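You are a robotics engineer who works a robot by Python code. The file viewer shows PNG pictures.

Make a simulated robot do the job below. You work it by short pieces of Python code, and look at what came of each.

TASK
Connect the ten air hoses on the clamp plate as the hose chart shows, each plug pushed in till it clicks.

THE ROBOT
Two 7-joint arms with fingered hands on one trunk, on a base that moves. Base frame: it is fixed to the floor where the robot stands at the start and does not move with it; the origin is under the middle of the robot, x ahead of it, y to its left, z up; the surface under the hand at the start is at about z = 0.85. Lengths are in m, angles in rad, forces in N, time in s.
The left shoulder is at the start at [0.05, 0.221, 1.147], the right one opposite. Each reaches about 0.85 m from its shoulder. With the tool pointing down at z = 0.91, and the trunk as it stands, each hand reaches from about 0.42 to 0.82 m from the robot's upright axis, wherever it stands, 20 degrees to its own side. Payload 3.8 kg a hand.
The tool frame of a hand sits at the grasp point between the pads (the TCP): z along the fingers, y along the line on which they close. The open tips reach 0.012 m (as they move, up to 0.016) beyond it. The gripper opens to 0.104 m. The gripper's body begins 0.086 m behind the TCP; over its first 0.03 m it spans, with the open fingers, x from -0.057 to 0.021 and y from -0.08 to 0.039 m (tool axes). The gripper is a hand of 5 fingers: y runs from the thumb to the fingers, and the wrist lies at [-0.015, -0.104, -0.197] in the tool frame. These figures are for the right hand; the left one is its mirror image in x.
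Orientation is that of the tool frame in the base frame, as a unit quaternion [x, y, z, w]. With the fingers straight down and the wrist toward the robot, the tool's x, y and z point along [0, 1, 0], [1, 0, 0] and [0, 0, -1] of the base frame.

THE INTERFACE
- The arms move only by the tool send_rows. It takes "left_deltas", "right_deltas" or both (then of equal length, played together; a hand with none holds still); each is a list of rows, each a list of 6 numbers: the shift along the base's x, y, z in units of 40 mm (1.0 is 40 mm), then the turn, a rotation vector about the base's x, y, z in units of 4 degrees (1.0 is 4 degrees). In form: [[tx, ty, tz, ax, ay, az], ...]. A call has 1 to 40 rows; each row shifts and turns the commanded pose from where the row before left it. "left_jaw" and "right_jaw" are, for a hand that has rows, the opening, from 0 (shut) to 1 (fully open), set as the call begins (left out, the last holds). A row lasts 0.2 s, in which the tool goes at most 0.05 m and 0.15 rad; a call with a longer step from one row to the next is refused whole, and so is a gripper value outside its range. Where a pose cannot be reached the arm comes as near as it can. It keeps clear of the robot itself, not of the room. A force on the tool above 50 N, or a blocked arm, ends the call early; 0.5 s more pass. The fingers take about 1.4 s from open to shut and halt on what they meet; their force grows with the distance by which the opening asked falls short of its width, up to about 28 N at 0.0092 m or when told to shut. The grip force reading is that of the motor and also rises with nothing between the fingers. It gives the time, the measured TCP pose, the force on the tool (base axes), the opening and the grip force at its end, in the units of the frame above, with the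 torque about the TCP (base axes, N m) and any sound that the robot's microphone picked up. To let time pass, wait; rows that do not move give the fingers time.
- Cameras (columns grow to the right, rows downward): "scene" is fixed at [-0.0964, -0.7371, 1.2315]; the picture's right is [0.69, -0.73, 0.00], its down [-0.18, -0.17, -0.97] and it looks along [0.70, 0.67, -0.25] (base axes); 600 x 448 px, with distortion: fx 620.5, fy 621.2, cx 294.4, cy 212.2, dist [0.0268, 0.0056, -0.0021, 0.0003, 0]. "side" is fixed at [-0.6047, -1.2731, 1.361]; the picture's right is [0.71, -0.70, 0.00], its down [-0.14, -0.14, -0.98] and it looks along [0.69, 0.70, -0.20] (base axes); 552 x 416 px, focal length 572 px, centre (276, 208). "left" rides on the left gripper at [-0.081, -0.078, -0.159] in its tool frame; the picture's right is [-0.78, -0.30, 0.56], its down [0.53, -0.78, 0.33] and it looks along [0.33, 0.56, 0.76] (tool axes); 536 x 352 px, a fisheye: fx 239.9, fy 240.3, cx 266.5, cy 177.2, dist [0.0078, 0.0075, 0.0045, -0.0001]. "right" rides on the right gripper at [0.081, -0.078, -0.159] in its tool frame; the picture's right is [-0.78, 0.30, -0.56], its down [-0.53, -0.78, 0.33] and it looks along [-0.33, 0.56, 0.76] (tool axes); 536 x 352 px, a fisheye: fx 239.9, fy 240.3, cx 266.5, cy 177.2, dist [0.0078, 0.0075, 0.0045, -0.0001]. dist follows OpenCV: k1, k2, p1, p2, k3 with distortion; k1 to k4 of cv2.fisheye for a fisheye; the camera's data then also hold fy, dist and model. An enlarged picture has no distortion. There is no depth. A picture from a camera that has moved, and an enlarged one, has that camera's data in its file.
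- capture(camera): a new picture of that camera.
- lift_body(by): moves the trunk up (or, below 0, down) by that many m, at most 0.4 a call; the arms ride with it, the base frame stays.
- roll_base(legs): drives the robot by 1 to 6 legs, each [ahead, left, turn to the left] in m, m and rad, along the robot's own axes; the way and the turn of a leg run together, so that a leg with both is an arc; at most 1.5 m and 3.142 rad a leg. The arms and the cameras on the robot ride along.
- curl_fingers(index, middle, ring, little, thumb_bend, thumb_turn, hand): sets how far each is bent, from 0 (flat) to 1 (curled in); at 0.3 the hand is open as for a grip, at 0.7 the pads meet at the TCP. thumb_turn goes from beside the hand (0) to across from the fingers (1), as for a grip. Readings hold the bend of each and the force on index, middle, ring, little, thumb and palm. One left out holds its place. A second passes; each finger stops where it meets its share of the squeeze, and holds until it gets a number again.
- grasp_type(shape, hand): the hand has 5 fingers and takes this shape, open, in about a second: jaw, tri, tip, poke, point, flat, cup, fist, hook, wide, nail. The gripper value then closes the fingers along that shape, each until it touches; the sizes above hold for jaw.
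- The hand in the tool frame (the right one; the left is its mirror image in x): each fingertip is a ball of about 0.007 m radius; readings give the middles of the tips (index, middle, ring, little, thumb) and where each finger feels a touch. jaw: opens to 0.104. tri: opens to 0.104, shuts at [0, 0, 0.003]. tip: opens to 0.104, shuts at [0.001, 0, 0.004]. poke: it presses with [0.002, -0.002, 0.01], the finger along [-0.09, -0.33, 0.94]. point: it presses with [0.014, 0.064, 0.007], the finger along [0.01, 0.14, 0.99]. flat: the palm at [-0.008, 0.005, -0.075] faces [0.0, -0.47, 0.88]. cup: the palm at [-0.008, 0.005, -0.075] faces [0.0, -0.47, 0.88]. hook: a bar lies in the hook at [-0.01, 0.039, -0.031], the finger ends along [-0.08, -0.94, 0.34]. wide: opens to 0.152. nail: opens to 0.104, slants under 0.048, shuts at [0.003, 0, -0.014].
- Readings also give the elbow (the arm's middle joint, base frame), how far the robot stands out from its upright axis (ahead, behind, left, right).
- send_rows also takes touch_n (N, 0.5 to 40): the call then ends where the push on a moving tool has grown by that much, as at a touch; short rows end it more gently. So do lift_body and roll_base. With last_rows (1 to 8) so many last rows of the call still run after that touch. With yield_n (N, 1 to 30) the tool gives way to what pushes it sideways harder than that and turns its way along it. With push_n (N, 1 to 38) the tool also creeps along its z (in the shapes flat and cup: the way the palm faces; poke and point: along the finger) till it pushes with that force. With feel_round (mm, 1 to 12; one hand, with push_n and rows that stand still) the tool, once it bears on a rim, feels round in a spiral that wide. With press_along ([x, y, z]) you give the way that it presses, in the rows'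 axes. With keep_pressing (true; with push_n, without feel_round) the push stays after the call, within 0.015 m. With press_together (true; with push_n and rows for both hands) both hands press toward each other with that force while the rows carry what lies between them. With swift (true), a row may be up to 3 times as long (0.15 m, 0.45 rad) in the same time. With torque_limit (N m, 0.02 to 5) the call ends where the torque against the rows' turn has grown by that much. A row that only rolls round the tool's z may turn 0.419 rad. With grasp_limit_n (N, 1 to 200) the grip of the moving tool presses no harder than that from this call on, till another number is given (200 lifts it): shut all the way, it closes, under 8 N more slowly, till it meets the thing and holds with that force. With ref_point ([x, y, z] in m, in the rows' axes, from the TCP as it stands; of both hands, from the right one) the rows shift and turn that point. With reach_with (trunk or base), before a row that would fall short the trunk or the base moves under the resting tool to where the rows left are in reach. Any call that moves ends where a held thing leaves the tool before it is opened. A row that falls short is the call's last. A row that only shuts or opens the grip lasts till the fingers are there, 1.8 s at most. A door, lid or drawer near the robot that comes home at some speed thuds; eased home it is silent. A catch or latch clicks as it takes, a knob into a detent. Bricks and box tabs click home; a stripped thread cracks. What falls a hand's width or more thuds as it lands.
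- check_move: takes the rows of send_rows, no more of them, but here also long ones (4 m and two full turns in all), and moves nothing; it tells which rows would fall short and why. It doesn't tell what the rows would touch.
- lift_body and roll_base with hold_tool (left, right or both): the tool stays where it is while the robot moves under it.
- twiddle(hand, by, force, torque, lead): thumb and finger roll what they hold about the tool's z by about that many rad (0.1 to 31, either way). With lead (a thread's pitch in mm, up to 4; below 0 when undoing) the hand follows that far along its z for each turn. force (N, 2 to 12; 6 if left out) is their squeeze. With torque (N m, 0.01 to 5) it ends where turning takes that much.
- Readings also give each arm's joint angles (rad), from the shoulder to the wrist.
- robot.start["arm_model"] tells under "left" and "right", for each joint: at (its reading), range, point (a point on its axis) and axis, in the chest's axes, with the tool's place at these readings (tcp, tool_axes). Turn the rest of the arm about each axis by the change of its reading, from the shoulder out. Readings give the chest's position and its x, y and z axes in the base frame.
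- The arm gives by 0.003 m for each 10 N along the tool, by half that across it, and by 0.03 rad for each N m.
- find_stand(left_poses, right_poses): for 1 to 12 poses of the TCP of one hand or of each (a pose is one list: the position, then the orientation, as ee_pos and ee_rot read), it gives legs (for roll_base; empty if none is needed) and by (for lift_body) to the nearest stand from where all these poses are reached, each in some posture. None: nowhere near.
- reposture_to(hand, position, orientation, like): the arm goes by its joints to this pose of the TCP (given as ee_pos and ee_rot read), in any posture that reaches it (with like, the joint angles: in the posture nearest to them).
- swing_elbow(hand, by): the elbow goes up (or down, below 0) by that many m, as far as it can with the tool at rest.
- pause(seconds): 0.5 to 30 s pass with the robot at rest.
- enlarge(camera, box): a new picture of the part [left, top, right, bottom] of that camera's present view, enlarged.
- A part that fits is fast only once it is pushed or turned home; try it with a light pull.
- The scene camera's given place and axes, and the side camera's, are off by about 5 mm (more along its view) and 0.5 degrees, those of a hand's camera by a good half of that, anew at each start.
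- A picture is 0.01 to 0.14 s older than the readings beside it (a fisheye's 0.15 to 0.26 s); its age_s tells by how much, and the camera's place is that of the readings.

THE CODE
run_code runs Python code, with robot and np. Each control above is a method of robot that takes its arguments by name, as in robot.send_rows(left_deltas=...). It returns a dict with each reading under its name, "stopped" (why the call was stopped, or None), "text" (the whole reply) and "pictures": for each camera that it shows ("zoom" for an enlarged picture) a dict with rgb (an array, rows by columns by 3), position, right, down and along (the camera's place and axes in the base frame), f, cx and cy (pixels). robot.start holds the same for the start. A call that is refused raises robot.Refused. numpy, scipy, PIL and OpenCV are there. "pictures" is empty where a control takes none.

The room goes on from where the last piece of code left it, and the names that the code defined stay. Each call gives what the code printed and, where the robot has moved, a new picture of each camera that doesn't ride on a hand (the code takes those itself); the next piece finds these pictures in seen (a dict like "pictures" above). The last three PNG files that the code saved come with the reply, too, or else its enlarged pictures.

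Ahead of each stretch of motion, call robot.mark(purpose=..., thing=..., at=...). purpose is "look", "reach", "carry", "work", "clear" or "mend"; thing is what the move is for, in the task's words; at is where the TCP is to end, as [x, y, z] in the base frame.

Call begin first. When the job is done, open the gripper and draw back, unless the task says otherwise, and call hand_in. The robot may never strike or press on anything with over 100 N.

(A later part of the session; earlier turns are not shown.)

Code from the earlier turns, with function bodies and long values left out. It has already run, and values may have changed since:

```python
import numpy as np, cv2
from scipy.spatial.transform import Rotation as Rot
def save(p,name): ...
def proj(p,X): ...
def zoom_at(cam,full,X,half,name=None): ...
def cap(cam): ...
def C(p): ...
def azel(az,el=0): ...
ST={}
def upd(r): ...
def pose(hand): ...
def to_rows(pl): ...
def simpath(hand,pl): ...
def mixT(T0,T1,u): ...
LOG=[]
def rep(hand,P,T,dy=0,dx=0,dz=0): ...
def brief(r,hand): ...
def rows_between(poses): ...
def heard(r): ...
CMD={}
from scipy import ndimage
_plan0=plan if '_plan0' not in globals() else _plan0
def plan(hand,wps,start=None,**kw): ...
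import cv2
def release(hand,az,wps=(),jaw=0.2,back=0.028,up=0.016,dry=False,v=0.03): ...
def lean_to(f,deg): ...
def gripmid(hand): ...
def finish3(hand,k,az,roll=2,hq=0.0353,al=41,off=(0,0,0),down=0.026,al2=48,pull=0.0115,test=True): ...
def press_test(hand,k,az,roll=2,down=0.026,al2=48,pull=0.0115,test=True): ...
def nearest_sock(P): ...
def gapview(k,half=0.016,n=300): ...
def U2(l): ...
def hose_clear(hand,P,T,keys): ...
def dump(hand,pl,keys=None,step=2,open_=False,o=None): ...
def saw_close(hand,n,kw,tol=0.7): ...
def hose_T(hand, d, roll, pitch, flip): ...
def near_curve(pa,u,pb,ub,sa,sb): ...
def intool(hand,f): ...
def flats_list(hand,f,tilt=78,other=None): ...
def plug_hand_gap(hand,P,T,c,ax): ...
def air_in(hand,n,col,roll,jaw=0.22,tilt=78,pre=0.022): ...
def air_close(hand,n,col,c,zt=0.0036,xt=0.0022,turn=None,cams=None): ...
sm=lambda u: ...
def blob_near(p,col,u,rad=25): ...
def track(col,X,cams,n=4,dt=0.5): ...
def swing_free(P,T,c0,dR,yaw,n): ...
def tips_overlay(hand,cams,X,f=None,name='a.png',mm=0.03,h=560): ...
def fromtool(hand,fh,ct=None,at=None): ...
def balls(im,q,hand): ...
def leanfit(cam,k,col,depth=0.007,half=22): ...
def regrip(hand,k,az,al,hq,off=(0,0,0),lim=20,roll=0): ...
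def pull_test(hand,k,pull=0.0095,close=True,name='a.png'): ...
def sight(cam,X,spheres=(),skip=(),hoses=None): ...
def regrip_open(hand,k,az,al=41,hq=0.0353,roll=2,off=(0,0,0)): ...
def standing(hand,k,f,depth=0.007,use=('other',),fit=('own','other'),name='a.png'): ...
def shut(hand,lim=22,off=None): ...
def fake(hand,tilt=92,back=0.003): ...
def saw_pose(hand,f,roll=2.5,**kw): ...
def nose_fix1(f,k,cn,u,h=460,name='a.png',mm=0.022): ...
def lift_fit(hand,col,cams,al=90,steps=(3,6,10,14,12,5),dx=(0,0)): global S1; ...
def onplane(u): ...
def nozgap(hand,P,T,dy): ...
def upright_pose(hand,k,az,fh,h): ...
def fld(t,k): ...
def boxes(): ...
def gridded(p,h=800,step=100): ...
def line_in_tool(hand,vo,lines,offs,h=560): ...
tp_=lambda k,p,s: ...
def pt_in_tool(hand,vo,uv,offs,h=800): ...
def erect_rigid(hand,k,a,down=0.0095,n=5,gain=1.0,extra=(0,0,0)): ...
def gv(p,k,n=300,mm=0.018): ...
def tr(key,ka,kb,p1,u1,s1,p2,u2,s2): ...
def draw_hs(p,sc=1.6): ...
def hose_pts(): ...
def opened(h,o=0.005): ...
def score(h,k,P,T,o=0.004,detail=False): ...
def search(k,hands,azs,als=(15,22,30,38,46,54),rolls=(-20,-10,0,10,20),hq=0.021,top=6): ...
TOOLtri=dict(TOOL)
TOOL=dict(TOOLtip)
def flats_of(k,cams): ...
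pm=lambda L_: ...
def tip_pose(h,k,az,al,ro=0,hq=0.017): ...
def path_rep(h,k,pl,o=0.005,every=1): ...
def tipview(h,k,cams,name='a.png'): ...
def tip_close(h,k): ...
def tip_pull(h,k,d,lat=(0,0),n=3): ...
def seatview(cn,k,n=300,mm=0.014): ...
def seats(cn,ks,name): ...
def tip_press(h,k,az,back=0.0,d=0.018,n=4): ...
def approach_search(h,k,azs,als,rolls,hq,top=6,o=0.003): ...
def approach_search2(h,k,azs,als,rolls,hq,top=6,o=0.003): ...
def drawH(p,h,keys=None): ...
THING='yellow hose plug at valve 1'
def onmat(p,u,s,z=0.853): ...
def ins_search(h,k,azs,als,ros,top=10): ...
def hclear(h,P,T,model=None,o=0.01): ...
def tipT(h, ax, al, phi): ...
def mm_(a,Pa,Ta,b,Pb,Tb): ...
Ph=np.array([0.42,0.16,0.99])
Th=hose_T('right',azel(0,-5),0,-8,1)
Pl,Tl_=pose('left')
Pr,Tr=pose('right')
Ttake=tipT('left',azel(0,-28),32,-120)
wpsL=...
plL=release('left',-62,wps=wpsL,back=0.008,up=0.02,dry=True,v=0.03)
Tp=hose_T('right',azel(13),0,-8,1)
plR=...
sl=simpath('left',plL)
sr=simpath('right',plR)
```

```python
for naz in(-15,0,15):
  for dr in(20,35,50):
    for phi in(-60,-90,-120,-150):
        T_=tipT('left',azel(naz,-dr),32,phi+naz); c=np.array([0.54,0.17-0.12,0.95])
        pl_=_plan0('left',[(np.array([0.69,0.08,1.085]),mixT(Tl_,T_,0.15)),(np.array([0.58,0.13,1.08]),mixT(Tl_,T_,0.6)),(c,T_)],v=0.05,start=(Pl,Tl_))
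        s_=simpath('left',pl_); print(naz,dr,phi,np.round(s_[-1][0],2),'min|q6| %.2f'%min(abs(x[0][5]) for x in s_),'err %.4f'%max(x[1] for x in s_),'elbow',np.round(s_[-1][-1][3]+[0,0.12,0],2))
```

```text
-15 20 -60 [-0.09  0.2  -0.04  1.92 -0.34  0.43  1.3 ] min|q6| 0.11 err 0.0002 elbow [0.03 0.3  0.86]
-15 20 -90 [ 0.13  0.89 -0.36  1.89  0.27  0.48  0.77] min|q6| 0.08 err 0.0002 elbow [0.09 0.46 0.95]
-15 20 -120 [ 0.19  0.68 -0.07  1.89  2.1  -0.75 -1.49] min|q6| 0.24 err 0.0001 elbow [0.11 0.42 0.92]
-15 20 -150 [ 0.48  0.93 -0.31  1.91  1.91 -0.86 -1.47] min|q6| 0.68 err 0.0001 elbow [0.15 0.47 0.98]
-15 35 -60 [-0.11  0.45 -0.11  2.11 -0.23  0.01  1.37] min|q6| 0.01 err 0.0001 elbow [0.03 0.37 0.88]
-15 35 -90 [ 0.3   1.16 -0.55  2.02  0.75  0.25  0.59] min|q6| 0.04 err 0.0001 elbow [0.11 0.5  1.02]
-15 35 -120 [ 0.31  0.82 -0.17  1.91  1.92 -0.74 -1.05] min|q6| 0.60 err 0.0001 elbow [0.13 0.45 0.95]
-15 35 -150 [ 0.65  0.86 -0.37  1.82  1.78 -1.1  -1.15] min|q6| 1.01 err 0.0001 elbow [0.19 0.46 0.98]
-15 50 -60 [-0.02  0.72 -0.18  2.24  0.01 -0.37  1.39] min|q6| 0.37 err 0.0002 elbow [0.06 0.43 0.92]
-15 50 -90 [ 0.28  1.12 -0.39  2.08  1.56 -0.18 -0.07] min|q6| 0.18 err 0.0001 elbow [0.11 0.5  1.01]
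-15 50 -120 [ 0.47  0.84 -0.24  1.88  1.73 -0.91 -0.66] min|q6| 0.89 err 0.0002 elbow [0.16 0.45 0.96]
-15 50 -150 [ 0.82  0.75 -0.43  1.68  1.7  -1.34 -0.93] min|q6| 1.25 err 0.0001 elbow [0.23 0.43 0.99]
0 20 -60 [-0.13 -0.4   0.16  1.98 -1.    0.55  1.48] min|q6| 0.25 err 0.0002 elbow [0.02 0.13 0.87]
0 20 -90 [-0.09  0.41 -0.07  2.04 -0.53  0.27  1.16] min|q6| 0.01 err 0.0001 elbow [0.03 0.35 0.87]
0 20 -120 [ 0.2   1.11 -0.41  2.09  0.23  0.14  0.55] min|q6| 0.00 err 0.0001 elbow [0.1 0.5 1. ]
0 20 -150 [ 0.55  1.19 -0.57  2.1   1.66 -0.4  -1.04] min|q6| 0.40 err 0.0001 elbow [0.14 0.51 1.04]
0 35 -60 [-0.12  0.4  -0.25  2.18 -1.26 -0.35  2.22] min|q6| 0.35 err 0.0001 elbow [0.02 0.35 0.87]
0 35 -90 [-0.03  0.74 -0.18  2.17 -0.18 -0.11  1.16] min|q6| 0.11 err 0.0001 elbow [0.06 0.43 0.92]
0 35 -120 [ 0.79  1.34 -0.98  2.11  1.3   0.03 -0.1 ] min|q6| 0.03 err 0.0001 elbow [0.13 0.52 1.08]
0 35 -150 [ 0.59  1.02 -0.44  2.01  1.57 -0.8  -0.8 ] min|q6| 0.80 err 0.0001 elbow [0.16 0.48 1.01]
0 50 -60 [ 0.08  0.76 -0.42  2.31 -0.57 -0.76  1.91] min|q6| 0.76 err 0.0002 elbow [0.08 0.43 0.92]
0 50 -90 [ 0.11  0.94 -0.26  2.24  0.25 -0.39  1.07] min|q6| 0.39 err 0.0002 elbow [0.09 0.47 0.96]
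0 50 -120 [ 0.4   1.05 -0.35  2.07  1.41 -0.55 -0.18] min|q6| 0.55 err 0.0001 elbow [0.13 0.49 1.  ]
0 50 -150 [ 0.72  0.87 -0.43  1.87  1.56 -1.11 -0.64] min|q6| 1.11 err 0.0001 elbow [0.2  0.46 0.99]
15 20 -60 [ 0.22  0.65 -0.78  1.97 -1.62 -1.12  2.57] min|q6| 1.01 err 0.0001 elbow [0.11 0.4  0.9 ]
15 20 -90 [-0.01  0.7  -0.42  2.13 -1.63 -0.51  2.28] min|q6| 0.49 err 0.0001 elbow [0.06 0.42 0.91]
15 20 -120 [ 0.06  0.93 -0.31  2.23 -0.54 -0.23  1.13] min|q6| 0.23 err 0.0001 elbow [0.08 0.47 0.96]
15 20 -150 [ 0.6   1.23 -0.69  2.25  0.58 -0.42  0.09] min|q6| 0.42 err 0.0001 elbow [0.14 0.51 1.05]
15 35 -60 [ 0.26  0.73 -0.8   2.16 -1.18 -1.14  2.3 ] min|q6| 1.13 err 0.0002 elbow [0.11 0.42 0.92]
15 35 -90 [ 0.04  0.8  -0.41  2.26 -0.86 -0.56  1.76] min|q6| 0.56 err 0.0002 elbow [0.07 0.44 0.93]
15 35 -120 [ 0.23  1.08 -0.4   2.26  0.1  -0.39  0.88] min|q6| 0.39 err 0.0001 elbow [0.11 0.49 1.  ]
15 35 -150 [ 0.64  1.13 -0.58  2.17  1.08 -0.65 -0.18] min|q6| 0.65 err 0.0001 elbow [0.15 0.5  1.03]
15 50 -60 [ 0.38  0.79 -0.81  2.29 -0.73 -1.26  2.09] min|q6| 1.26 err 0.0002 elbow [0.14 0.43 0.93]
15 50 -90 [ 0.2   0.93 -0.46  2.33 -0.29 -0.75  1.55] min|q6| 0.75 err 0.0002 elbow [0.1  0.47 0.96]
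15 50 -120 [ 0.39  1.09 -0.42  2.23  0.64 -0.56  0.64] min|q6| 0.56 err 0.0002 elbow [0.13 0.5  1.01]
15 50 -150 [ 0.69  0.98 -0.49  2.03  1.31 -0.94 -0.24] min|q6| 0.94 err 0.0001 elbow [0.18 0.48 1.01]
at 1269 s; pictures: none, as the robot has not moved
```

```python
Ph=np.array([0.42,0.16,0.985])
for ro in(0,30,45,60):
    Th=hose_T('right',azel(5,-10),ro,-8,1)
    pl_=_plan0('right',[(np.array([0.47,-0.10,0.935]),mixT(Tr,Tp,0.6)),(np.array([0.475,0.0,0.86]),Tp),(Ph-[0,0.12,0],Th)],v=0.05,start=(Pr,Tr)); s_=simpath('right',pl_)
    out=[]
    for dr in(10,25,40):
        c=Ph+0.05*azel(3,-10-dr*0.4)+0.085*azel(-2,-10-dr*0.9); ax=azel(-4,-10-dr)
        out.append([mm_(TOOL['left'],c,tipT('left',ax,32,phi),TOOLtri['right'],Ph,Th)[0] for phi in(-135,-150,-165,-180)])
    print(ro,np.round(s_[-1][0],2),'min|q6| %.2f'%min(abs(x[0][5]) for x in s_),'elbow',np.round(s_[-1][-1][3]+[0,0.12,0],2),hclear('right',Ph,Th,TOOLtri),out)
Ttake=tipT('left',azel(-4,-35),32,-154)
wpsL=[(np.array([0.722,0.052,1.01]),Tl_),(np.array([0.69,0.08,1.085]),mixT(Tl_,Ttake,0.15)),(np.array([0.60,0.12,1.095]),mixT(Tl_,Ttake,0.6)),(np.array([0.53,0.14,1.05]),Ttake)]
plL=release('left',-62,wps=wpsL,back=0.008,up=0.02,dry=True,v=0.03); sl=simpath('left',plL)
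print(len(plL[0]),np.round(sl[-1][0],2),min(abs(x[0][5]) for x in sl),[min(list(hclear('left',p_,t_,TOOL)[0].values())+[99]) for p_,t_ in plL[0]])
print(mm_(TOOL['left'],*plL[0][-1],TOOLtri['right'],*plR[0][-1]),np.round(Ttake,2))
```

```text
0 [ 1.92  0.29 -1.69  1.66 -1.11  0.9   2.74] min|q6| 0.02 elbow [ 0.35 -0.26  1.2 ] ({}, 123) [[9, 2, -3, -12], [17, 12, 7, 1], [26, 22, 19, 17]]
30 [ 1.61  0.58 -1.57  1.87 -1.03  0.49  2.49] min|q6| 0.02 elbow [ 0.33 -0.34  1.12] ({}, 118) [[19, 13, 6, 0], [28, 22, 17, 11], [38, 33, 27, 23]]
45 [ 1.3   0.64 -1.38  1.91 -0.86  0.4   2.16] min|q6| 0.02 elbow [ 0.3  -0.35  1.05] ({}, 116) [[24, 17, 11, 4], [32, 26, 20, 14], [41, 36, 30, 25]]
60 [ 0.92  0.6  -1.11  1.89 -0.66  0.43  1.76] min|q6| 0.02 elbow [ 0.26 -0.34  0.97] ({}, 103) [[28, 22, 15, 8], [36, 30, 23, 17], [44, 38, 32, 26]]
20 [ 0.62  1.09 -0.12  1.89  1.89 -1.13 -0.96] 1.0419802100008366 [5, 2, 15, 24, 99, 99, 99, 99, 99, 99, 99, 99, 99, 99, 99, 99, 99, 99, 99, 99]
(113, 3, 76) [[ 0.88  0.23  0.41]
 [ 0.36 -0.88 -0.29]
 [ 0.3   0.41 -0.86]]
at 1269 s; pictures: none, as the robot has not moved
```

```python
Pc,Tc=CMD['left']; P0=Pl-[0,0,0.002]
lr=rows_between([(Pc,Tc),(P0,Tl_),(P0,Tl_)])+to_rows(plL); rr=to_rows(plR)
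n=max(len(lr),len(rr)); lr+=[[0]*6]*(n-len(lr)); rr+=[[0]*6]*(n-len(rr))
robot.mark(purpose='clear',thing=THING,at=list(map(float,plL[0][-1][0])))
r=upd(robot.send_rows(left_deltas=lr,right_deltas=rr,left_jaw=0.2,right_jaw=0.18,grasp_limit_n=200)); LOG.append(r['text'])
CMD['left']=pose('left'); CMD['right']=pose('right'); brief(r,'left'); brief(r,'right'); print(r['stopped'],heard(r),ST['left_joint angles'],ST['right_joint angles'])
```

```text
(lr, rr, **kw)
t=1273.3 ee_pos=[0.5301, 0.1413, 1.0528] wrist_force=[-0.1, -0.2, -0.4] finger forces=[0.0, 0.0, 0.0, 0.1, 0.0, 0.0] tips [[-0.5, 17.5, 4.6], [8.9, -3.8, -46.9], [0.5, -19.2, 2.2]] ['stops so far: 1, the hardest at 55 N']
t=1273.3 ee_pos=[0.4568, -0.0101, 0.9108] wrist_force=[-0.3, -0.8, -0.1] finger forces=[0.0, 0.0, 0.0, 0.0, 0.0, 0.0] tips [[8.4, 16.6, 3.4], [-8.8, 17.0, 3.7], [-0.5, -17.8, 3.0]] ['stops so far: 1, the hardest at 55 N']
None [] [0.613, 1.105, -0.11, 1.899, 1.902, -1.133, -0.953] [1.751, 0.445, -1.712, 1.737, -1.3, 0.829, 2.477]
at 1273 s; pictures: scene, side
```

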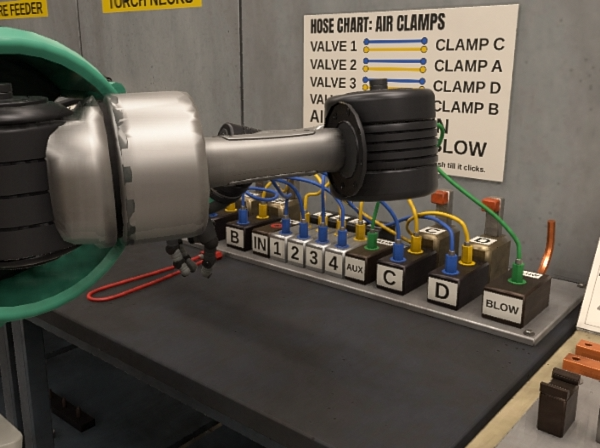

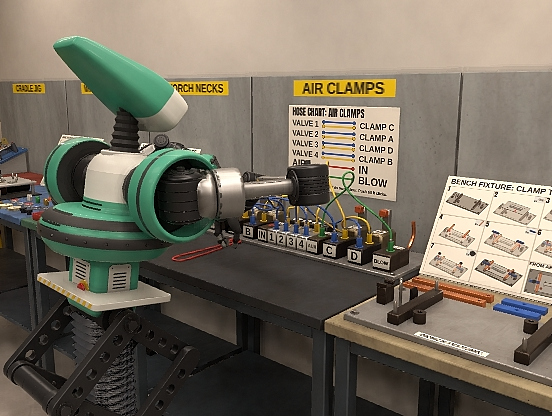

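```python
S1=cap('scene')
seats('scene',['1_y','2_y','3_y','4_y','AUX_g','1_b','2_b','3_b','4_b','C_b','D_y','B_b'],'a.png')
THING='red hose'
robot.mark(purpose='reach',thing=THING,at=[0.457,0.115,0.911])
r=upd(robot.roll_base(legs=[[0,0.125,0]])); LOG.append(r['text']); CMD['left']=pose('left'); CMD['right']=pose('right'); brief(r,'left'); brief(r,'right'); print(r['stopped'],ST['chest position'])
cap('side'); cap('left'); cap('right'); pL=Lp=cap('left'); pR=Rp=cap('right'); S1=cap('scene')
save(gridded(pR,900),'b.png'); save(gridded(pL,900),'c.png')
```

```text
t=1274.8 ee_pos=[0.5285, 0.2639, 1.0532] wrist_force=[0.0, 0.3, 0.2] finger forces=[0.0, 0.0, 0.0, 0.0, 0.0, 0.0] tips [[-0.5, 17.5, 4.6], [8.9, -3.8, -46.9], [0.5, -19.2, 2.2]] ['stops so far: 1, the hardest at 55 N']
t=1274.8 ee_pos=[0.4579, 0.112, 0.9091] wrist_force=[0.7, 0.3, 0.6] finger forces=[0.0, 0.0, 0.0, 0.1, 0.0, 0.1] tips [[8.4, 16.6, 3.4], [-8.8, 17.0, 3.7], [-0.5, -17.8, 3.0]] ['stops so far: 1, the hardest at 55 N']
None [0.0312, 0.0236, 1.15]
at 1275 s; pictures: scene, side, a.png, b.png, c.png
```

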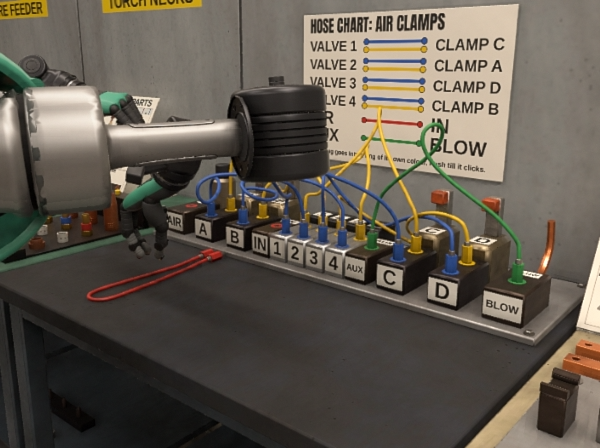

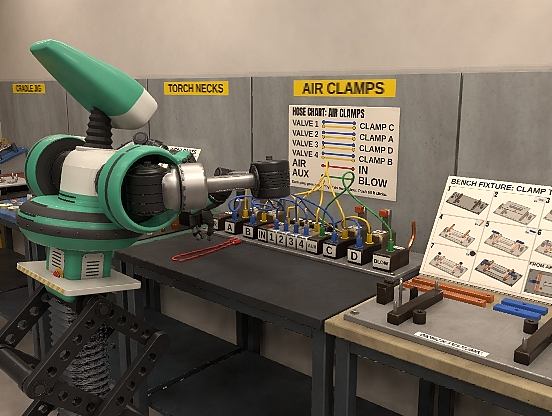

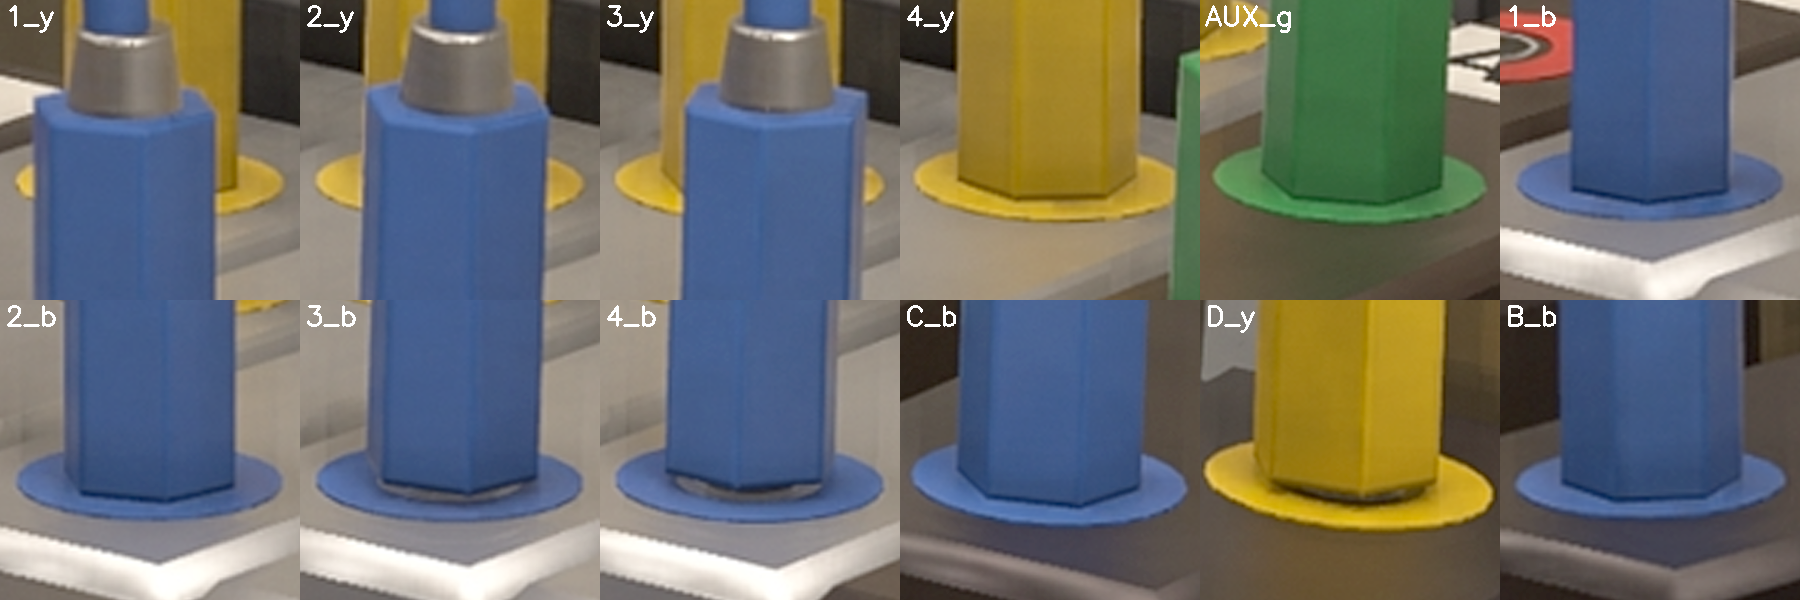

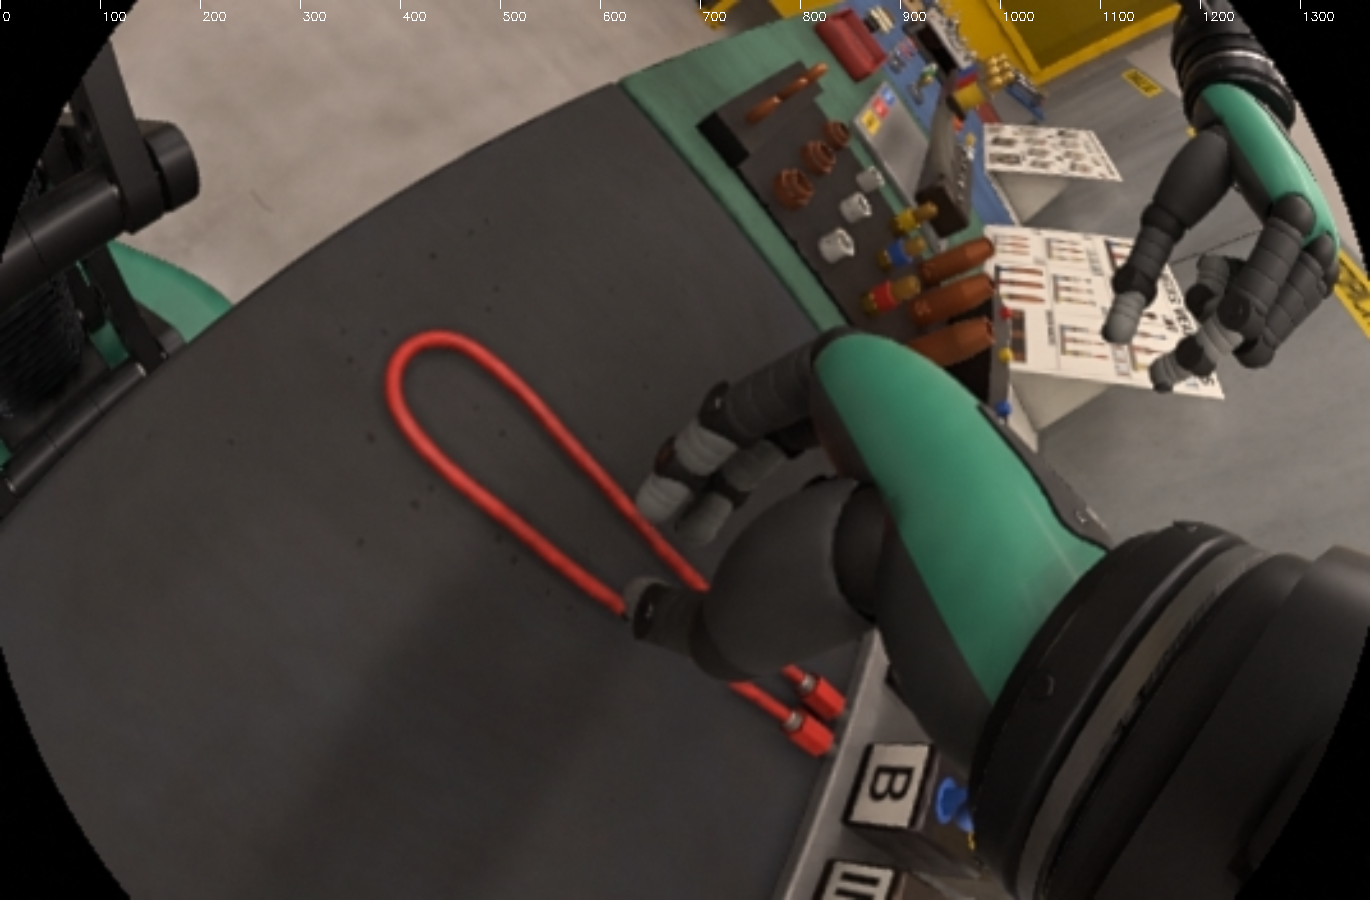

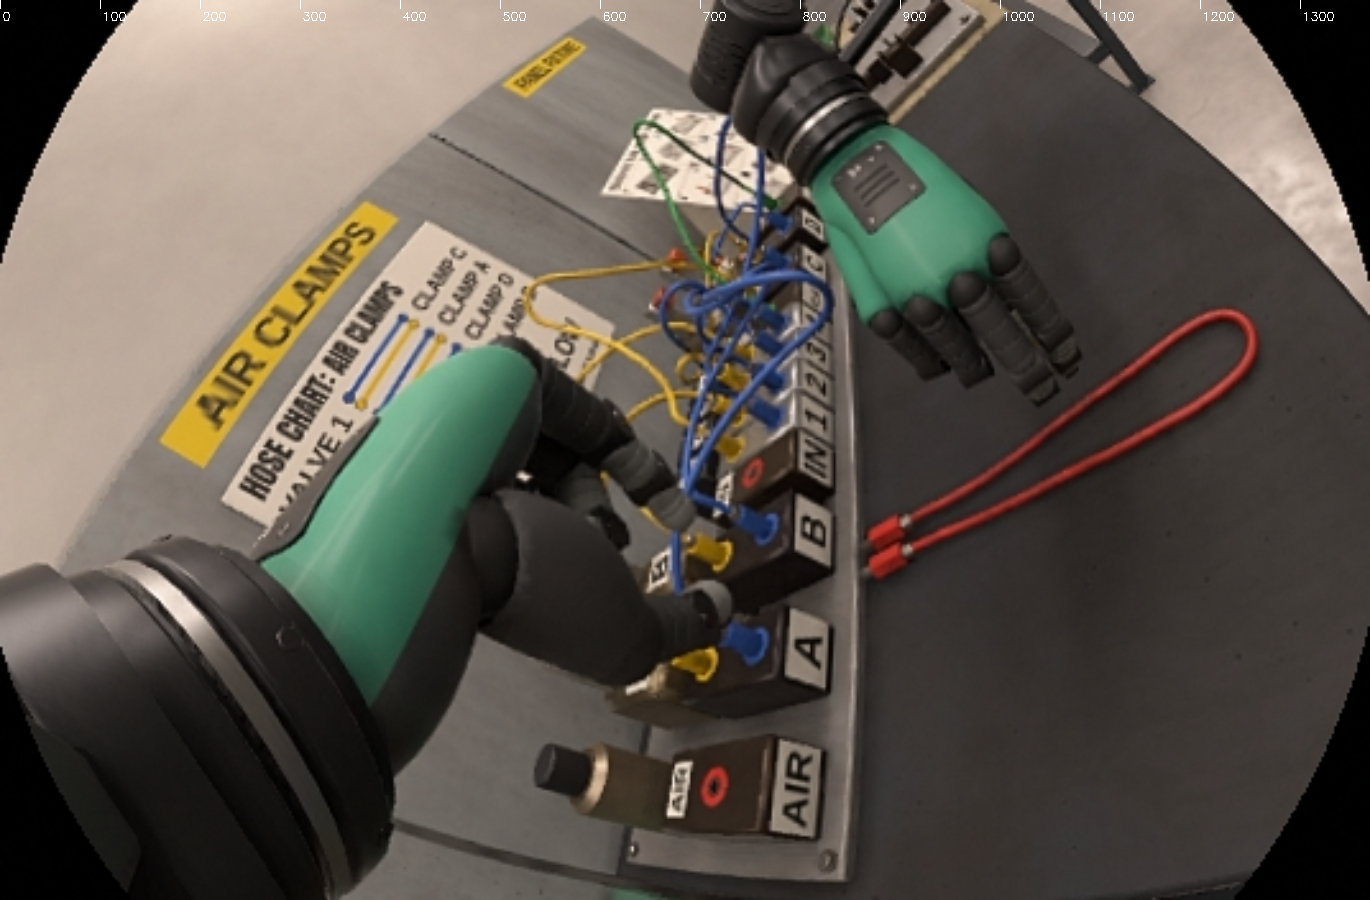

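```python
def redline(p,z=0.8532,xs=(0.44,0.46,0.475,0.49,0.51),y0=0.09,y1=0.19):
    q=C(p); out=[]
    for x in xs:
        ys=np.arange(y0,y1,0.0002); U=proj(q,np.c_[np.full(len(ys),x),ys,np.full(len(ys),z)]).astype(np.float32)
        c=cv2.remap(p['rgb'],U[None,:,0],U[None,:,1],cv2.INTER_LINEAR)[0].astype(float); m=(c[:,0]>1.6*c[:,1]+10)&(c[:,0]>70); lab,n=ndimage.label(m)
        out.append((x,[(round(float(ys[lab==i].mean()),4),round(float(np.ptp(ys[lab==i])),4)) for i in range(1,n+1) if (lab==i).sum()>10]))
    return out
Xp=np.array([0.475,0.125,0.853])
for cn,fu,hf in(('right',pR,55),('left',pL,45),('scene',S1,40)):
    p=zoom_at(cn,C(fu),Xp,hf); print(cn); [print('  ',o) for o in redline(p)]
```

```text
right
   (0.44, [(0.1104, 0.0064), (0.1522, 0.0068)])
   (0.46, [(0.1128, 0.0064), (0.152, 0.0068)])
   (0.475, [(0.1152, 0.0064), (0.1515, 0.0066)])
   (0.49, [(0.1518, 0.0068)])
   (0.51, [(0.1525, 0.007)])
left
   (0.44, [(0.1123, 0.0074), (0.1535, 0.007)])
   (0.46, [(0.1149, 0.0074), (0.1532, 0.0068)])
   (0.475, [(0.1173, 0.0074), (0.1529, 0.007)])
   (0.49, [(0.1203, 0.0074), (0.1533, 0.007)])
   (0.51, [(0.1243, 0.0074), (0.1542, 0.0068)])
scene
   (0.44, [(0.1158, 0.0116), (0.1574, 0.012)])
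   (0.46, [(0.1181, 0.0114), (0.1576, 0.0116)])
   (0.475, [(0.1203, 0.011), (0.1572, 0.0108)])
   (0.49, [(0.1232, 0.0108), (0.1571, 0.0106)])
   (0.51, [(0.1272, 0.0112), (0.1575, 0.0118)])
at 1275 s; pictures: 4391_zoom.png, 4392_zoom.png, 4393_zoom.png
```

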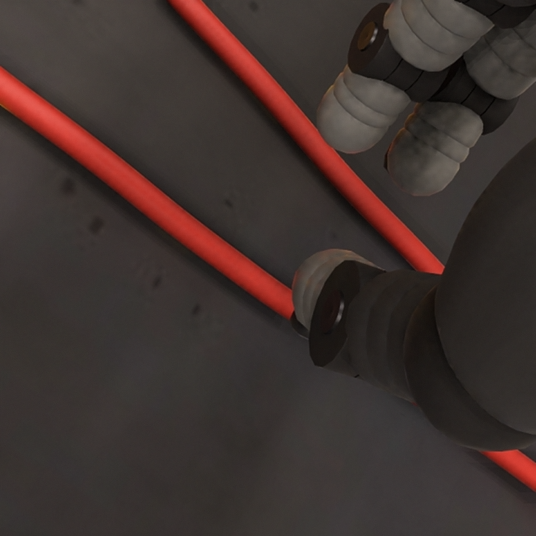

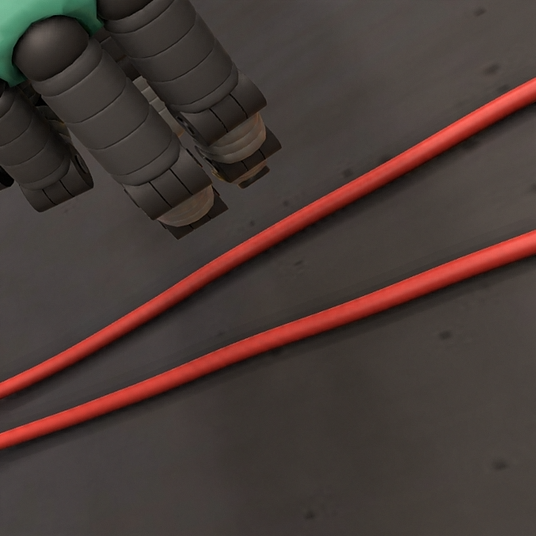

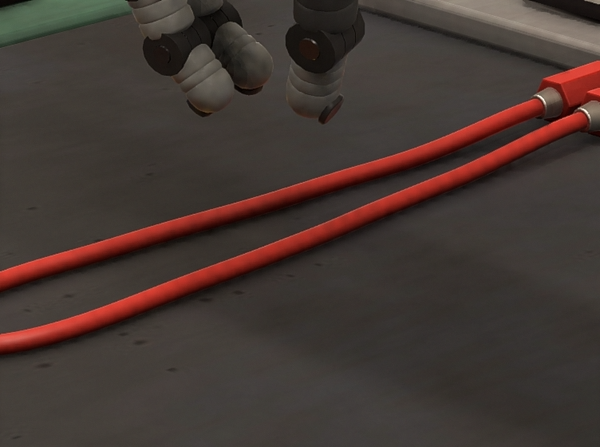

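```python
import re
print(len(LOG)); print(LOG[-2][:1800])
```

```text
593
t: 1273.3
left_ee_pos: [0.5301, 0.1413, 1.0528]
left_ee_rot: [0.953, 0.156, 0.183, 0.186]
left_wrist_force: [-0.1, -0.2, -0.4]
left_ft_torque: [0.0, 0.02, 0.04]
left_finger_gap: 0.0204
left_grip_force: 0.0
left_shape: tip
left_bend: [0.61, 0.93, 0.95, 0.96, 0.61, 1.0]
left_finger forces: [0.0, 0.0, 0.0, 0.1, 0.0, 0.0]
left_fingertips: [[-0.0005, 0.0175, 0.0046], [0.0089, -0.0038, -0.0469], [0.0249, -0.0073, -0.0558], [0.0363, -0.0086, -0.0616], [0.0005, -0.0192, 0.0022]]
left_joint angles: [0.613, 1.105, -0.11, 1.899, 1.902, -1.133, -0.953]
left_elbow: [0.1551, 0.3827, 1.0364]
right_ee_pos: [0.4568, -0.0101, 0.9108]
right_ee_rot: [-0.112, 0.991, 0.005, 0.07]
right_wrist_force: [-0.3, -0.8, -0.1]
right_ft_torque: [-0.02, -0.01, 0.02]
right_finger_gap: 0.018
right_grip_force: 0.1
right_shape: tri
right_bend: [0.63, 0.63, 0.95, 0.96, 0.63, 1.0]
right_finger forces: [0.0, 0.0, 0.0, 0.0, 0.0, 0.0]
right_fingertips: [[0.0084, 0.0166, 0.0034], [-0.0088, 0.017, 0.0037], [-0.0246, -0.0065, -0.0552], [-0.0366, -0.0081, -0.0626], [-0.0005, -0.0178, 0.003]]
right_joint angles: [1.751, 0.445, -1.712, 1.737, -1.3, 0.829, 2.477]
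right_elbow: [0.3481, -0.418, 1.1504]
left joints allow a turn about the tool's z of: [2.443, -3.316]
right joints allow a turn about the tool's z of: [0.175, -5.76]
trunk travel left (down, up): [-0.223, 0.234]
robot x, y, heading: [0.0218, -0.0962, 0.006]
stands out: [0.549, 0.341, 0.556, 0.384]
chest position: [0.0325, -0.0993, 1.1499]
chest axes: [[0.9896, 0.0036, -0.144], [-0.0036, 1.0, -0.0002], [0.144, 0.0007, 0.9896]]
stops so far: 1, the hardest at 55 N
at 1275 s; pictures: none, as the robot has not moved
```

```python
def parse(t):
    d={}
    for ln in t.split('\n'):
        if ': ' in ln:
            k,v=ln.split(': ',1)
            try: d[k]=eval(v)
            except Exception: d[k]=v
    return d
PLOG=[parse(t) for t in LOG]
for h in('left','right'):
    prev=False
    for i,d in enumerate(PLOG):
        try: g=d[h+'_finger_gap']; ff=d[h+'_finger forces']; z=d[h+'_ee_pos'][2]
        except Exception: continue
        cur=g<0.0085 and ff[4]>3
        if cur or prev: print(h,i,d['t'],d[h+'_shape'],np.round(d[h+'_ee_pos'],3),'gap',g,ff[:2],ff[4],'Fz',d[h+'_wrist_force'][2])
        prev=cur
```

```text
75  0.89 ] gap 0.0049 [9.6, 5.8] 14.6 Fz -0.6
right 239 534.1 <function tri at 0x7f24d7f26ca0> [ 0.53  -0.151  0.899] gap 0.0049 [9.5, 6.2] 15.0 Fz 0.1
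right 240 540.6 <function tri at 0x7f24d7f26ca0> [0.527 0.072 1.37 ] gap 0.0046 [10.3, 6.8] 16.8 Fz -0.6
right 241 543.4 <function tri at 0x7f24d7f26ca0> [0.524 0.071 1.37 ] gap 0.0046 [10.2, 6.8] 16.9 Fz -0.7
right 242 545.0 <function tri at 0x7f24d7f26ca0> [0.525 0.071 1.37 ] gap 0.0049 [10.6, 6.0] 16.6 Fz -1.0
right 243 546.3 <function tri at 0x7f24d7f26ca0> [0.525 0.071 1.37 ] gap 0.0051 [10.9, 7.1] 18.1 Fz -0.4
right 244 563.0 <function tri at 0x7f24d7f26ca0> [ 0.55  -0.084  1.06 ] gap 0.0043 [10.3, 8.0] 18.4 Fz 0.3
right 245 564.3 <function tri at 0x7f24d7f26ca0> [ 0.55  -0.083  1.06 ] gap 0.0042 [10.8, 7.5] 18.1 Fz 0.0
right 246 565.4 <function tri at 0x7f24d7f26ca0> [ 0.55  -0.084  1.06 ] gap 0.0042 [10.7, 7.5] 18.3 Fz 0.3
right 247 567.3 <function tri at 0x7f24d7f26ca0> [ 0.549 -0.084  1.06 ] gap 0.0042 [10.7, 7.7] 18.1 Fz -0.2
right 248 569.3 <function tri at 0x7f24d7f26ca0> [ 0.551 -0.084  1.06 ] gap 0.0042 [10.4, 8.0] 18.3 Fz 1.0
right 249 571.5 <function tri at 0x7f24d7f26ca0> [ 0.551 -0.084  1.06 ] gap 0.0042 [10.4, 8.0] 18.3 Fz -0.8
right 250 573.5 <function tri at 0x7f24d7f26ca0> [ 0.548 -0.085  1.062] gap 0.0042 [10.2, 7.9] 17.9 Fz 0.3
right 251 574.6 <function tri at 0x7f24d7f26ca0> [ 0.55  -0.084  1.061] gap 0.0042 [10.1, 7.9] 18.0 Fz 0.3
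right 252 576.4 <function tri at 0x7f24d7f26ca0> [ 0.55  -0.084  1.06 ] gap 0.0042 [10.1, 7.9] 18.0 Fz 0.2
right 253 577.5 <function tri at 0x7f24d7f26ca0> [ 0.551 -0.085  1.06 ] gap 0.0042 [10.2, 7.9] 18.0 Fz 0.3
right 254 580.7 <function tri at 0x7f24d7f26ca0> [ 0.561 -0.08   0.871] gap 0.0042 [10.1, 8.0] 18.0 Fz -0.4
right 255 582.4 <function tri at 0x7f24d7f26ca0> [ 0.561 -0.08   0.87 ] gap 0.0231 [0.0, 0.0] 0.0 Fz 0.7
right 258 589.7 <function tri at 0x7f24d7f26ca0> [ 0.748 -0.087  0.951] gap 0.008 [9.4, 9.8] 19.2 Fz 0.6
right 259 591.0 <function tri at 0x7f24d7f26ca0> [ 0.75  -0.09   0.939] gap 0.0081 [9.8, 10.5] 18.6 Fz 4.4
right 260 592.9 <function tri at 0x7f24d7f26ca0> [ 0.747 -0.101  0.932] gap 0.0086 [10.3, 8.1] 18.0 Fz 5.4
right 262 596.5 <function tri at 0x7f24d7f26ca0> [ 0.747 -0.101  0.951] gap 0.0036 [5.2, 9.5] 13.1 Fz 1.9
right 263 598.1 <function tri at 0x7f24d7f26ca0> [ 0.746 -0.105  0.942] gap 0.0003 [10.8, 15.7] 31.8 Fz 25.3
right 264 599.4 <function tri at 0x7f24d7f26ca0> [ 0.746 -0.103  0.946] gap 0.0004 [3.9, 11.3] 14.8 Fz -7.2
right 265 603.0 <function tri at 0x7f24d7f26ca0> [ 0.555 -0.12   1.025] gap 0.022 [0.1, 0.0] 0.1 Fz 1.2
right 407 953.7 <function tri at 0x7f24d7f26ca0> [ 0.75  -0.211  0.932] gap 0.0047 [11.9, 6.8] 20.9 Fz 7.4
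right 408 956.2 <function tri at 0x7f24d7f26ca0> [ 0.753 -0.208  0.95 ] gap 0.0209 [0.0, 0.1] 0.0 Fz -1.2
right 410 960.4 <function tri at 0x7f24d7f26ca0> [ 0.752 -0.21   0.948] gap 0.0002 [12.7, 14.3] 24.8 Fz 33.4
right 411 961.8 <function tri at 0x7f24d7f26ca0> [ 0.755 -0.21   0.946] gap 0.0003 [6.8, 14.1] 18.2 Fz 16.4
right 412 962.8 <function tri at 0x7f24d7f26ca0> [ 0.755 -0.208  0.942] gap 0.0005 [9.9, 15.5] 25.2 Fz 32.2
right 413 964.8 <function tri at 0x7f24d7f26ca0> [ 0.752 -0.209  0.934] gap 0.0221 [0.0, 0.0] 0.0 Fz 0.6
right 415 967.6 <function tri at 0x7f24d7f26ca0> [ 0.753 -0.209  0.941] gap 0.0045 [6.8, 13.2] 19.2 Fz -7.6
right 416 968.7 <function tri at 0x7f24d7f26ca0> [ 0.752 -0.208  0.936] gap 0.0045 [12.2, 15.1] 23.1 Fz 14.1
right 417 972.4 <function tri at 0x7f24d7f26ca0> [ 0.7   -0.3    0.934] gap 0.0235 [0.0, 0.0] 0.0 Fz -0.2
right 418 973.8 <function tri at 0x7f24d7f26ca0> [ 0.699 -0.3    0.933] gap 0.0084 [11.8, 10.3] 22.7 Fz -0.3
right 419 975.1 <function tri at 0x7f24d7f26ca0> [ 0.7   -0.302  0.941] gap 0.0051 [10.8, 16.2] 21.5 Fz -9.0
right 420 976.1 <function tri at 0x7f24d7f26ca0> [ 0.701 -0.301  0.937] gap 0.0051 [18.7, 15.7] 23.2 Fz 12.4
right 421 979.5 <function tri at 0x7f24d7f26ca0> [ 0.631 -0.213  0.975] gap 0.0247 [0.0, 0.0] 0.1 Fz -0.3
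right 457 1042.3 <function tri at 0x7f24d7f26ca0> [ 0.711 -0.144  0.932] gap 0.0083 [11.7, 7.5] 18.8 Fz 6.4
right 458 1044.5 <function tri at 0x7f24d7f26ca0> [ 0.718 -0.143  0.95 ] gap 0.0205 [0.0, 0.0] 0.0 Fz 0.3
right 459 1045.9 <function tri at 0x7f24d7f26ca0> [ 0.718 -0.144  0.95 ] gap 0.0048 [3.2, 8.9] 13.7 Fz 2.4
right 460 1047.5 <function tri at 0x7f24d7f26ca0> [ 0.714 -0.145  0.942] gap 0.002 [12.9, 12.5] 30.8 Fz 26.3
right 461 1049.0 <function tri at 0x7f24d7f26ca0> [ 0.718 -0.144  0.934] gap 0.0193 [0.1, 0.0] 0.0 Fz -0.5
right 462 1050.5 <function tri at 0x7f24d7f26ca0> [ 0.718 -0.144  0.933] gap 0.0058 [12.4, 15.1] 25.0 Fz -0.6
right 463 1051.6 <function tri at 0x7f24d7f26ca0> [ 0.716 -0.146  0.937] gap 0.0052 [10.9, 14.5] 23.4 Fz -9.5
right 464 1052.7 <function tri at 0x7f24d7f26ca0> [ 0.716 -0.147  0.932] gap 0.0054 [12.1, 14.7] 24.2 Fz 10.7
right 465 1054.8 <function tri at 0x7f24d7f26ca0> [ 0.647 -0.198  0.96 ] gap 0.022 [0.0, 0.0] 0.1 Fz -0.1
right 472 1066.3 <function tri at 0x7f24d7f26ca0> [ 0.593 -0.224  0.914] gap 0.0075 [8.1, 6.4] 15.4 Fz -1.3
right 473 1069.8 <function tri at 0x7f24d7f26ca0> [ 0.738 -0.373  0.953] gap 0.0 [0.0, 0.1] 0.0 Fz -0.7
right 480 1084.0 <function tri at 0x7f24d7f26ca0> [ 0.732 -0.39   0.943] gap 0.0079 [7.7, 11.8] 18.0 Fz 1.1
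right 481 1085.6 <function tri at 0x7f24d7f26ca0> [ 0.732 -0.39   0.932] gap 0.0072 [12.9, 17.9] 26.5 Fz 15.5
right 482 1086.3 <function tri at 0x7f24d7f26ca0> [ 0.732 -0.389  0.93 ] gap 0.0079 [20.2, 20.4] 28.4 Fz 22.8
right 483 1088.0 <function tri at 0x7f24d7f26ca0> [ 0.732 -0.388  0.932] gap 0.0074 [15.9, 17.5] 23.6 Fz -7.5
right 484 1090.0 <function tri at 0x7f24d7f26ca0> [ 0.733 -0.389  0.941] gap 0.007 [8.5, 14.3] 18.8 Fz 3.0
right 485 1092.9 <function tri at 0x7f24d7f26ca0> [ 0.734 -0.388  0.937] gap 0.023 [0.0, 0.0] 0.1 Fz 0.0
right 496 1116.5 <function tri at 0x7f24d7f26ca0> [ 0.731 -0.392  0.938] gap 0.0044 [11.7, 18.9] 25.5 Fz 20.8
right 497 1117.8 <function tri at 0x7f24d7f26ca0> [ 0.731 -0.391  0.937] gap 0.0203 [0.0, 0.0] 0.1 Fz -0.2
right 498 1119.4 <function tri at 0x7f24d7f26ca0> [ 0.73  -0.39   0.937] gap 0.0064 [12.4, 11.0] 19.1 Fz 1.9
right 499 1120.7 <function tri at 0x7f24d7f26ca0> [ 0.732 -0.392  0.943] gap 0.0054 [9.1, 12.7] 21.2 Fz -10.3
right 500 1122.0 <function tri at 0x7f24d7f26ca0> [ 0.731 -0.39   0.937] gap 0.0055 [16.1, 14.5] 25.2 Fz 13.7
right 501 1123.2 <function tri at 0x7f24d7f26ca0> [ 0.72  -0.417  0.951] gap 0.0235 [0.1, 0.0] 0.0 Fz 0.0
right 509 1137.0 <function tri at 0x7f24d7f26ca0> [ 0.605 -0.305  0.913] gap 0.0083 [11.2, 9.0] 20.3 Fz 0.0
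right 510 1142.8 <function tri at 0x7f24d7f26ca0> [ 0.709 -0.198  0.947] gap 0.0083 [12.1, 8.1] 20.1 Fz 0.6
right 511 1147.2 <function tri at 0x7f24d7f26ca0> [ 0.707 -0.202  0.939] gap 0.0083 [11.7, 8.4] 19.5 Fz 6.8
right 512 1147.8 <function tri at 0x7f24d7f26ca0> [ 0.704 -0.204  0.938] gap 0.0082 [11.1, 8.4] 20.2 Fz 0.7
right 513 1148.6 <function tri at 0x7f24d7f26ca0> [ 0.704 -0.202  0.937] gap 0.0082 [11.6, 8.4] 20.0 Fz 3.7
right 514 1150.8 <function tri at 0x7f24d7f26ca0> [ 0.693 -0.21   0.93 ] gap 0.0068 [11.0, 8.6] 18.8 Fz 8.2
right 515 1153.0 <function tri at 0x7f24d7f26ca0> [ 0.695 -0.214  0.95 ] gap 0.0219 [0.0, 0.1] 0.1 Fz -0.3
right 517 1155.1 <function tri at 0x7f24d7f26ca0> [ 0.696 -0.21   0.951] gap 0.0046 [1.9, 6.6] 6.1 Fz 0.0
right 518 1157.5 <function tri at 0x7f24d7f26ca0> [ 0.693 -0.212  0.943] gap 0.0003 [5.7, 14.9] 24.9 Fz 26.2
right 519 1159.0 <function tri at 0x7f24d7f26ca0> [ 0.698 -0.212  0.934] gap 0.0205 [0.0, 0.1] 0.1 Fz -0.5
right 520 1160.6 <function tri at 0x7f24d7f26ca0> [ 0.696 -0.212  0.934] gap 0.0084 [10.7, 9.6] 21.8 Fz 1.1
right 521 1162.2 <function tri at 0x7f24d7f26ca0> [ 0.697 -0.212  0.942] gap 0.0043 [6.6, 11.3] 20.8 Fz -10.1
right 522 1163.6 <function tri at 0x7f24d7f26ca0> [ 0.697 -0.213  0.938] gap 0.0043 [10.1, 13.5] 25.0 Fz 13.2
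right 523 1165.1 <function tri at 0x7f24d7f26ca0> [ 0.671 -0.23   0.951] gap 0.0227 [0.0, 0.0] 0.0 Fz 0.3
at 1275 s; pictures: none, as the robot has not moved
```

```python
for h in('left','right'):
    for i,d in enumerate(PLOG):
        try: g=d[h+'_finger_gap']; ff=d[h+'_finger forces']; z=d[h+'_ee_pos'][2]
        except Exception: continue
        if g<0.0075 and ff[4]>3 and z<0.885:
            s=''
            for e in PLOG[i:i+3]:
                if h+'_ee_pos' in e: s+=' | z %.3f gap %.4f F %s'%(e[h+'_ee_pos'][2],e[h+'_finger_gap'],e[h+'_finger forces'][4])
            print(h,i,d['t'],re.search(r'_shape: (\w+)',LOG[i][LOG[i].find(h+'_shape'):]).group(1),s,[round(1000*c[2],1) for c in (d.get(h+'_touch') or []) if c])
```

```text
Traceback (most recent call last):
  File "code792", line 9, in <module>
    print(h,i,d['t'],re.search(r'_shape: (\w+)',LOG[i][LOG[i].find(h+'_shape'):]).group(1),s,[round(1000*c[2],1) for c in (d.get(h+'_touch') or []) if c])
                                                                                                         ~^^^
IndexError: string index out of range
at 1275 s; pictures: none, as the robot has not moved
```

```python
for h in('left','right'):
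    for i,d in enumerate(PLOG):
        try: g=d[h+'_finger_gap']; ff=d[h+'_finger forces']; z=d[h+'_ee_pos'][2]
        except Exception: continue
        if g<0.0075 and ff[4]>3 and z<0.885:
            s=''
            for e in PLOG[i:i+3]:
                if h+'_ee_pos' in e: s+=' | z %.3f gap %.4f F %s'%(e[h+'_ee_pos'][2],e[h+'_finger_gap'],e[h+'_finger forces'][4])
            print(h,i,d['t'],re.search(r'_shape: (\w+)',LOG[i][LOG[i].find(h+'_shape'):]).group(1),s,str(d.get(h+'_touch'))[:110])
print(PLOG[0].get('t'))
```

```text
left 97 282.5 tri  | z 0.880 gap 0.0024 F 13.8 | z 0.869 gap 0.0018 F 16.6 | z 0.885 gap 0.0247 F 0.0 [[-0.0112, 0.0141, 0.0054], [0.0072, 0.0096, 0.0094], -, -, [-0.0049, -0.0014, 0.0057]]
left 98 283.6 tri  | z 0.869 gap 0.0018 F 16.6 | z 0.885 gap 0.0247 F 0.0 | z 0.885 gap 0.0263 F 0.0 [[-0.01, 0.0139, 0.0042], [0.0085, 0.0097, 0.0075], -, -, [-0.0046, -0.0015, 0.0046]]
right 254 580.7 tri  | z 0.871 gap 0.0042 F 18.0 | z 0.870 gap 0.0231 F 0.0 | z 0.869 gap 0.0225 F 0.1 [[0.0097, 0.0112, 0.0054], [-0.0078, 0.0107, 0.0035], -, -, [0.0021, -0.0046, 0.0047]]
51.1
at 1275 s; pictures: none, as the robot has not moved
```

```python
out=[]
for i,d in enumerate(PLOG):
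    for h in('left','right'):
        try:
            P_=np.array(d[h+'_ee_pos']); T_=Rot.from_quat(d[h+'_ee_rot']).as_matrix(); W=(P_+np.array(d[h+'_fingertips'])@T_.T)[:,2]-0.85
        except Exception: continue
        sh=re.search(r'_shape: (\w+)',LOG[i][LOG[i].find(h+'_shape'):]).group(1)
        if W[[0,1,4]].min()<0.0098: out.append((d['t'],h,sh,np.round(1000*W[[0,1,2,4]],1).tolist(),d[h+'_finger_gap'],d[h+'_finger forces'][:5],d[h+'_wrist_force'][2]))
for o in out[:22]: print(o)
print(len(out),sum('shape: nail' in t for t in LOG))
```

```text
(64.0, 'left', 'tip', [9.0, 49.2, 67.0, 10.8], 0.0281, [0.0, 0.0, 0.1, 0.0, 0.1], -0.3)
(64.6, 'left', 'tip', [7.7, 47.7, 65.6, 9.4], 0.0281, [0.5, 0.1, 0.0, 0.1, 0.0], 1.2)
(66.1, 'left', 'tip', [7.3, 52.4, 69.5, 10.0], 0.0131, [7.5, 0.0, 0.0, 0.1, 7.1], 1.3)
(88.5, 'left', 'tri', [8.7, 20.6, 70.7, 8.8], 0.0291, [0.5, 0.0, 0.0, 0.0, 0.6], 0.3)
(89.3, 'left', 'tri', [8.5, 20.8, 71.9, 11.5], 0.0129, [4.1, 0.0, 0.0, 0.0, 0.5], 4.2)
(122.7, 'left', 'tri', [8.9, 19.9, 74.2, 11.2], 0.0283, [0.0, 0.0, 0.0, 0.1, 1.5], 0.9)
(124.3, 'left', 'tri', [9.8, 19.5, 79.5, 12.7], 0.0088, [6.3, 6.7, 0.0, 0.1, 10.6], 2.8)
(169.8, 'left', 'tri', [8.0, 19.6, 70.6, 9.4], 0.0311, [1.7, 0.1, 0.1, 0.0, 0.0], 2.6)
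(171.1, 'left', 'tri', [8.8, 19.9, 73.1, 11.6], 0.0069, [4.0, 2.6, 0.0, 0.0, 3.0], 4.2)
(175.8, 'left', 'tri', [9.1, 9.6, 67.8, 9.2], 0.0254, [0.0, 0.1, 0.1, 0.0, 0.0], -0.3)
(177.4, 'left', 'tri', [8.5, 9.3, 74.0, 9.8], 0.01, [6.0, 4.8, 0.0, 0.0, 10.5], 0.4)
(216.1, 'left', 'tri', [8.3, 9.3, 70.9, 10.1], 0.0241, [0.0, 0.1, 0.0, 0.0, 0.0], 0.0)
(217.9, 'left', 'tri', [9.0, 11.6, 79.2, 11.3], 0.0124, [4.8, 5.8, 0.0, 0.1, 10.4], 1.2)
(276.5, 'left', 'fingers', [9.2, 9.9, 14.5, 10.7], 0.0319, [1.8, 0.0, 0.1, 0.0, 1.1], 2.9)
(277.8, 'left', 'fingers', [8.0, 8.5, 13.1, 9.2], 0.0319, [0.6, 0.1, 0.0, 0.1, 0.0], 0.6)
(279.0, 'left', 'fingers', [6.7, 8.7, 15.1, 11.0], 0.0135, [9.4, 6.4, 2.9, 0.0, 17.3], 4.7)
(325.4, 'right', 'fingers', [8.7, 8.5, 16.1, 10.2], 0.0233, [0.0, 0.3, 3.6, 0.0, 0.1], 3.4)
(326.9, 'right', 'fingers', [7.8, 7.2, 16.3, 8.5], 0.0093, [4.6, 6.6, 0.3, 0.0, 8.1], 3.0)
(337.6, 'right', 'fingers', [10.1, 8.0, 15.7, 10.4], 0.0214, [0.0, 0.2, 2.0, 0.1, 0.1], 2.3)
(341.8, 'right', 'fingers', [10.4, 8.8, 17.0, 11.2], 0.013, [4.2, 9.5, 0.0, 0.0, 9.2], 4.5)
(457.2, 'left', 'fingers', [9.9, 8.8, 16.0, 10.5], 0.0226, [0.0, 0.2, 2.6, 0.0, 0.1], 2.6)
(458.5, 'left', 'fingers', [8.3, 9.2, 16.3, 11.3], 0.012, [3.4, 6.9, 3.3, 0.0, 9.3], 4.9)
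60 0
at 1275 s; pictures: none, as the robot has not moved
```

```python
Tp=hose_T('right',azel(9.5),0,-1.5,1); g=np.array([0.462,0.1140,0.8595]); Pp=g-Tp@np.array([0,-0.0005,0.0034])
print(np.round(Pp,4),hclear('right',Pp,Tp,TOOLtri),rep('right',Pp,Tp))
print(np.round(1000*((Pp+np.array(ST['right_fingertips'])@Tp.T)-[0,0,0.85]),1))
pl=plan('right',[(Pp+[0,0,0.018],Tp),(Pp,Tp,0.008)],v=0.02); print(len(pl[0]),np.round(simpath('right',pl)[-1][0],2))
```

```text
[0.4618 0.1145 0.8629] ({'2Ab': 12}, 1) ([1.63, 0.39, -1.7, 1.6, -1.28, 0.85, 2.45], 0.55, [0.35, -0.28, 1.12])
[[450.9 129.5   9.3]
 [467.8 132.7   9.4]
 [485.7 111.9  68.7]
 [497.6 112.3  76.4]
 [465.3  97.    9.9]]
6 [ 1.66  0.39 -1.74  1.6  -1.25  0.83  2.44]
at 1275 s; pictures: none, as the robot has not moved
```

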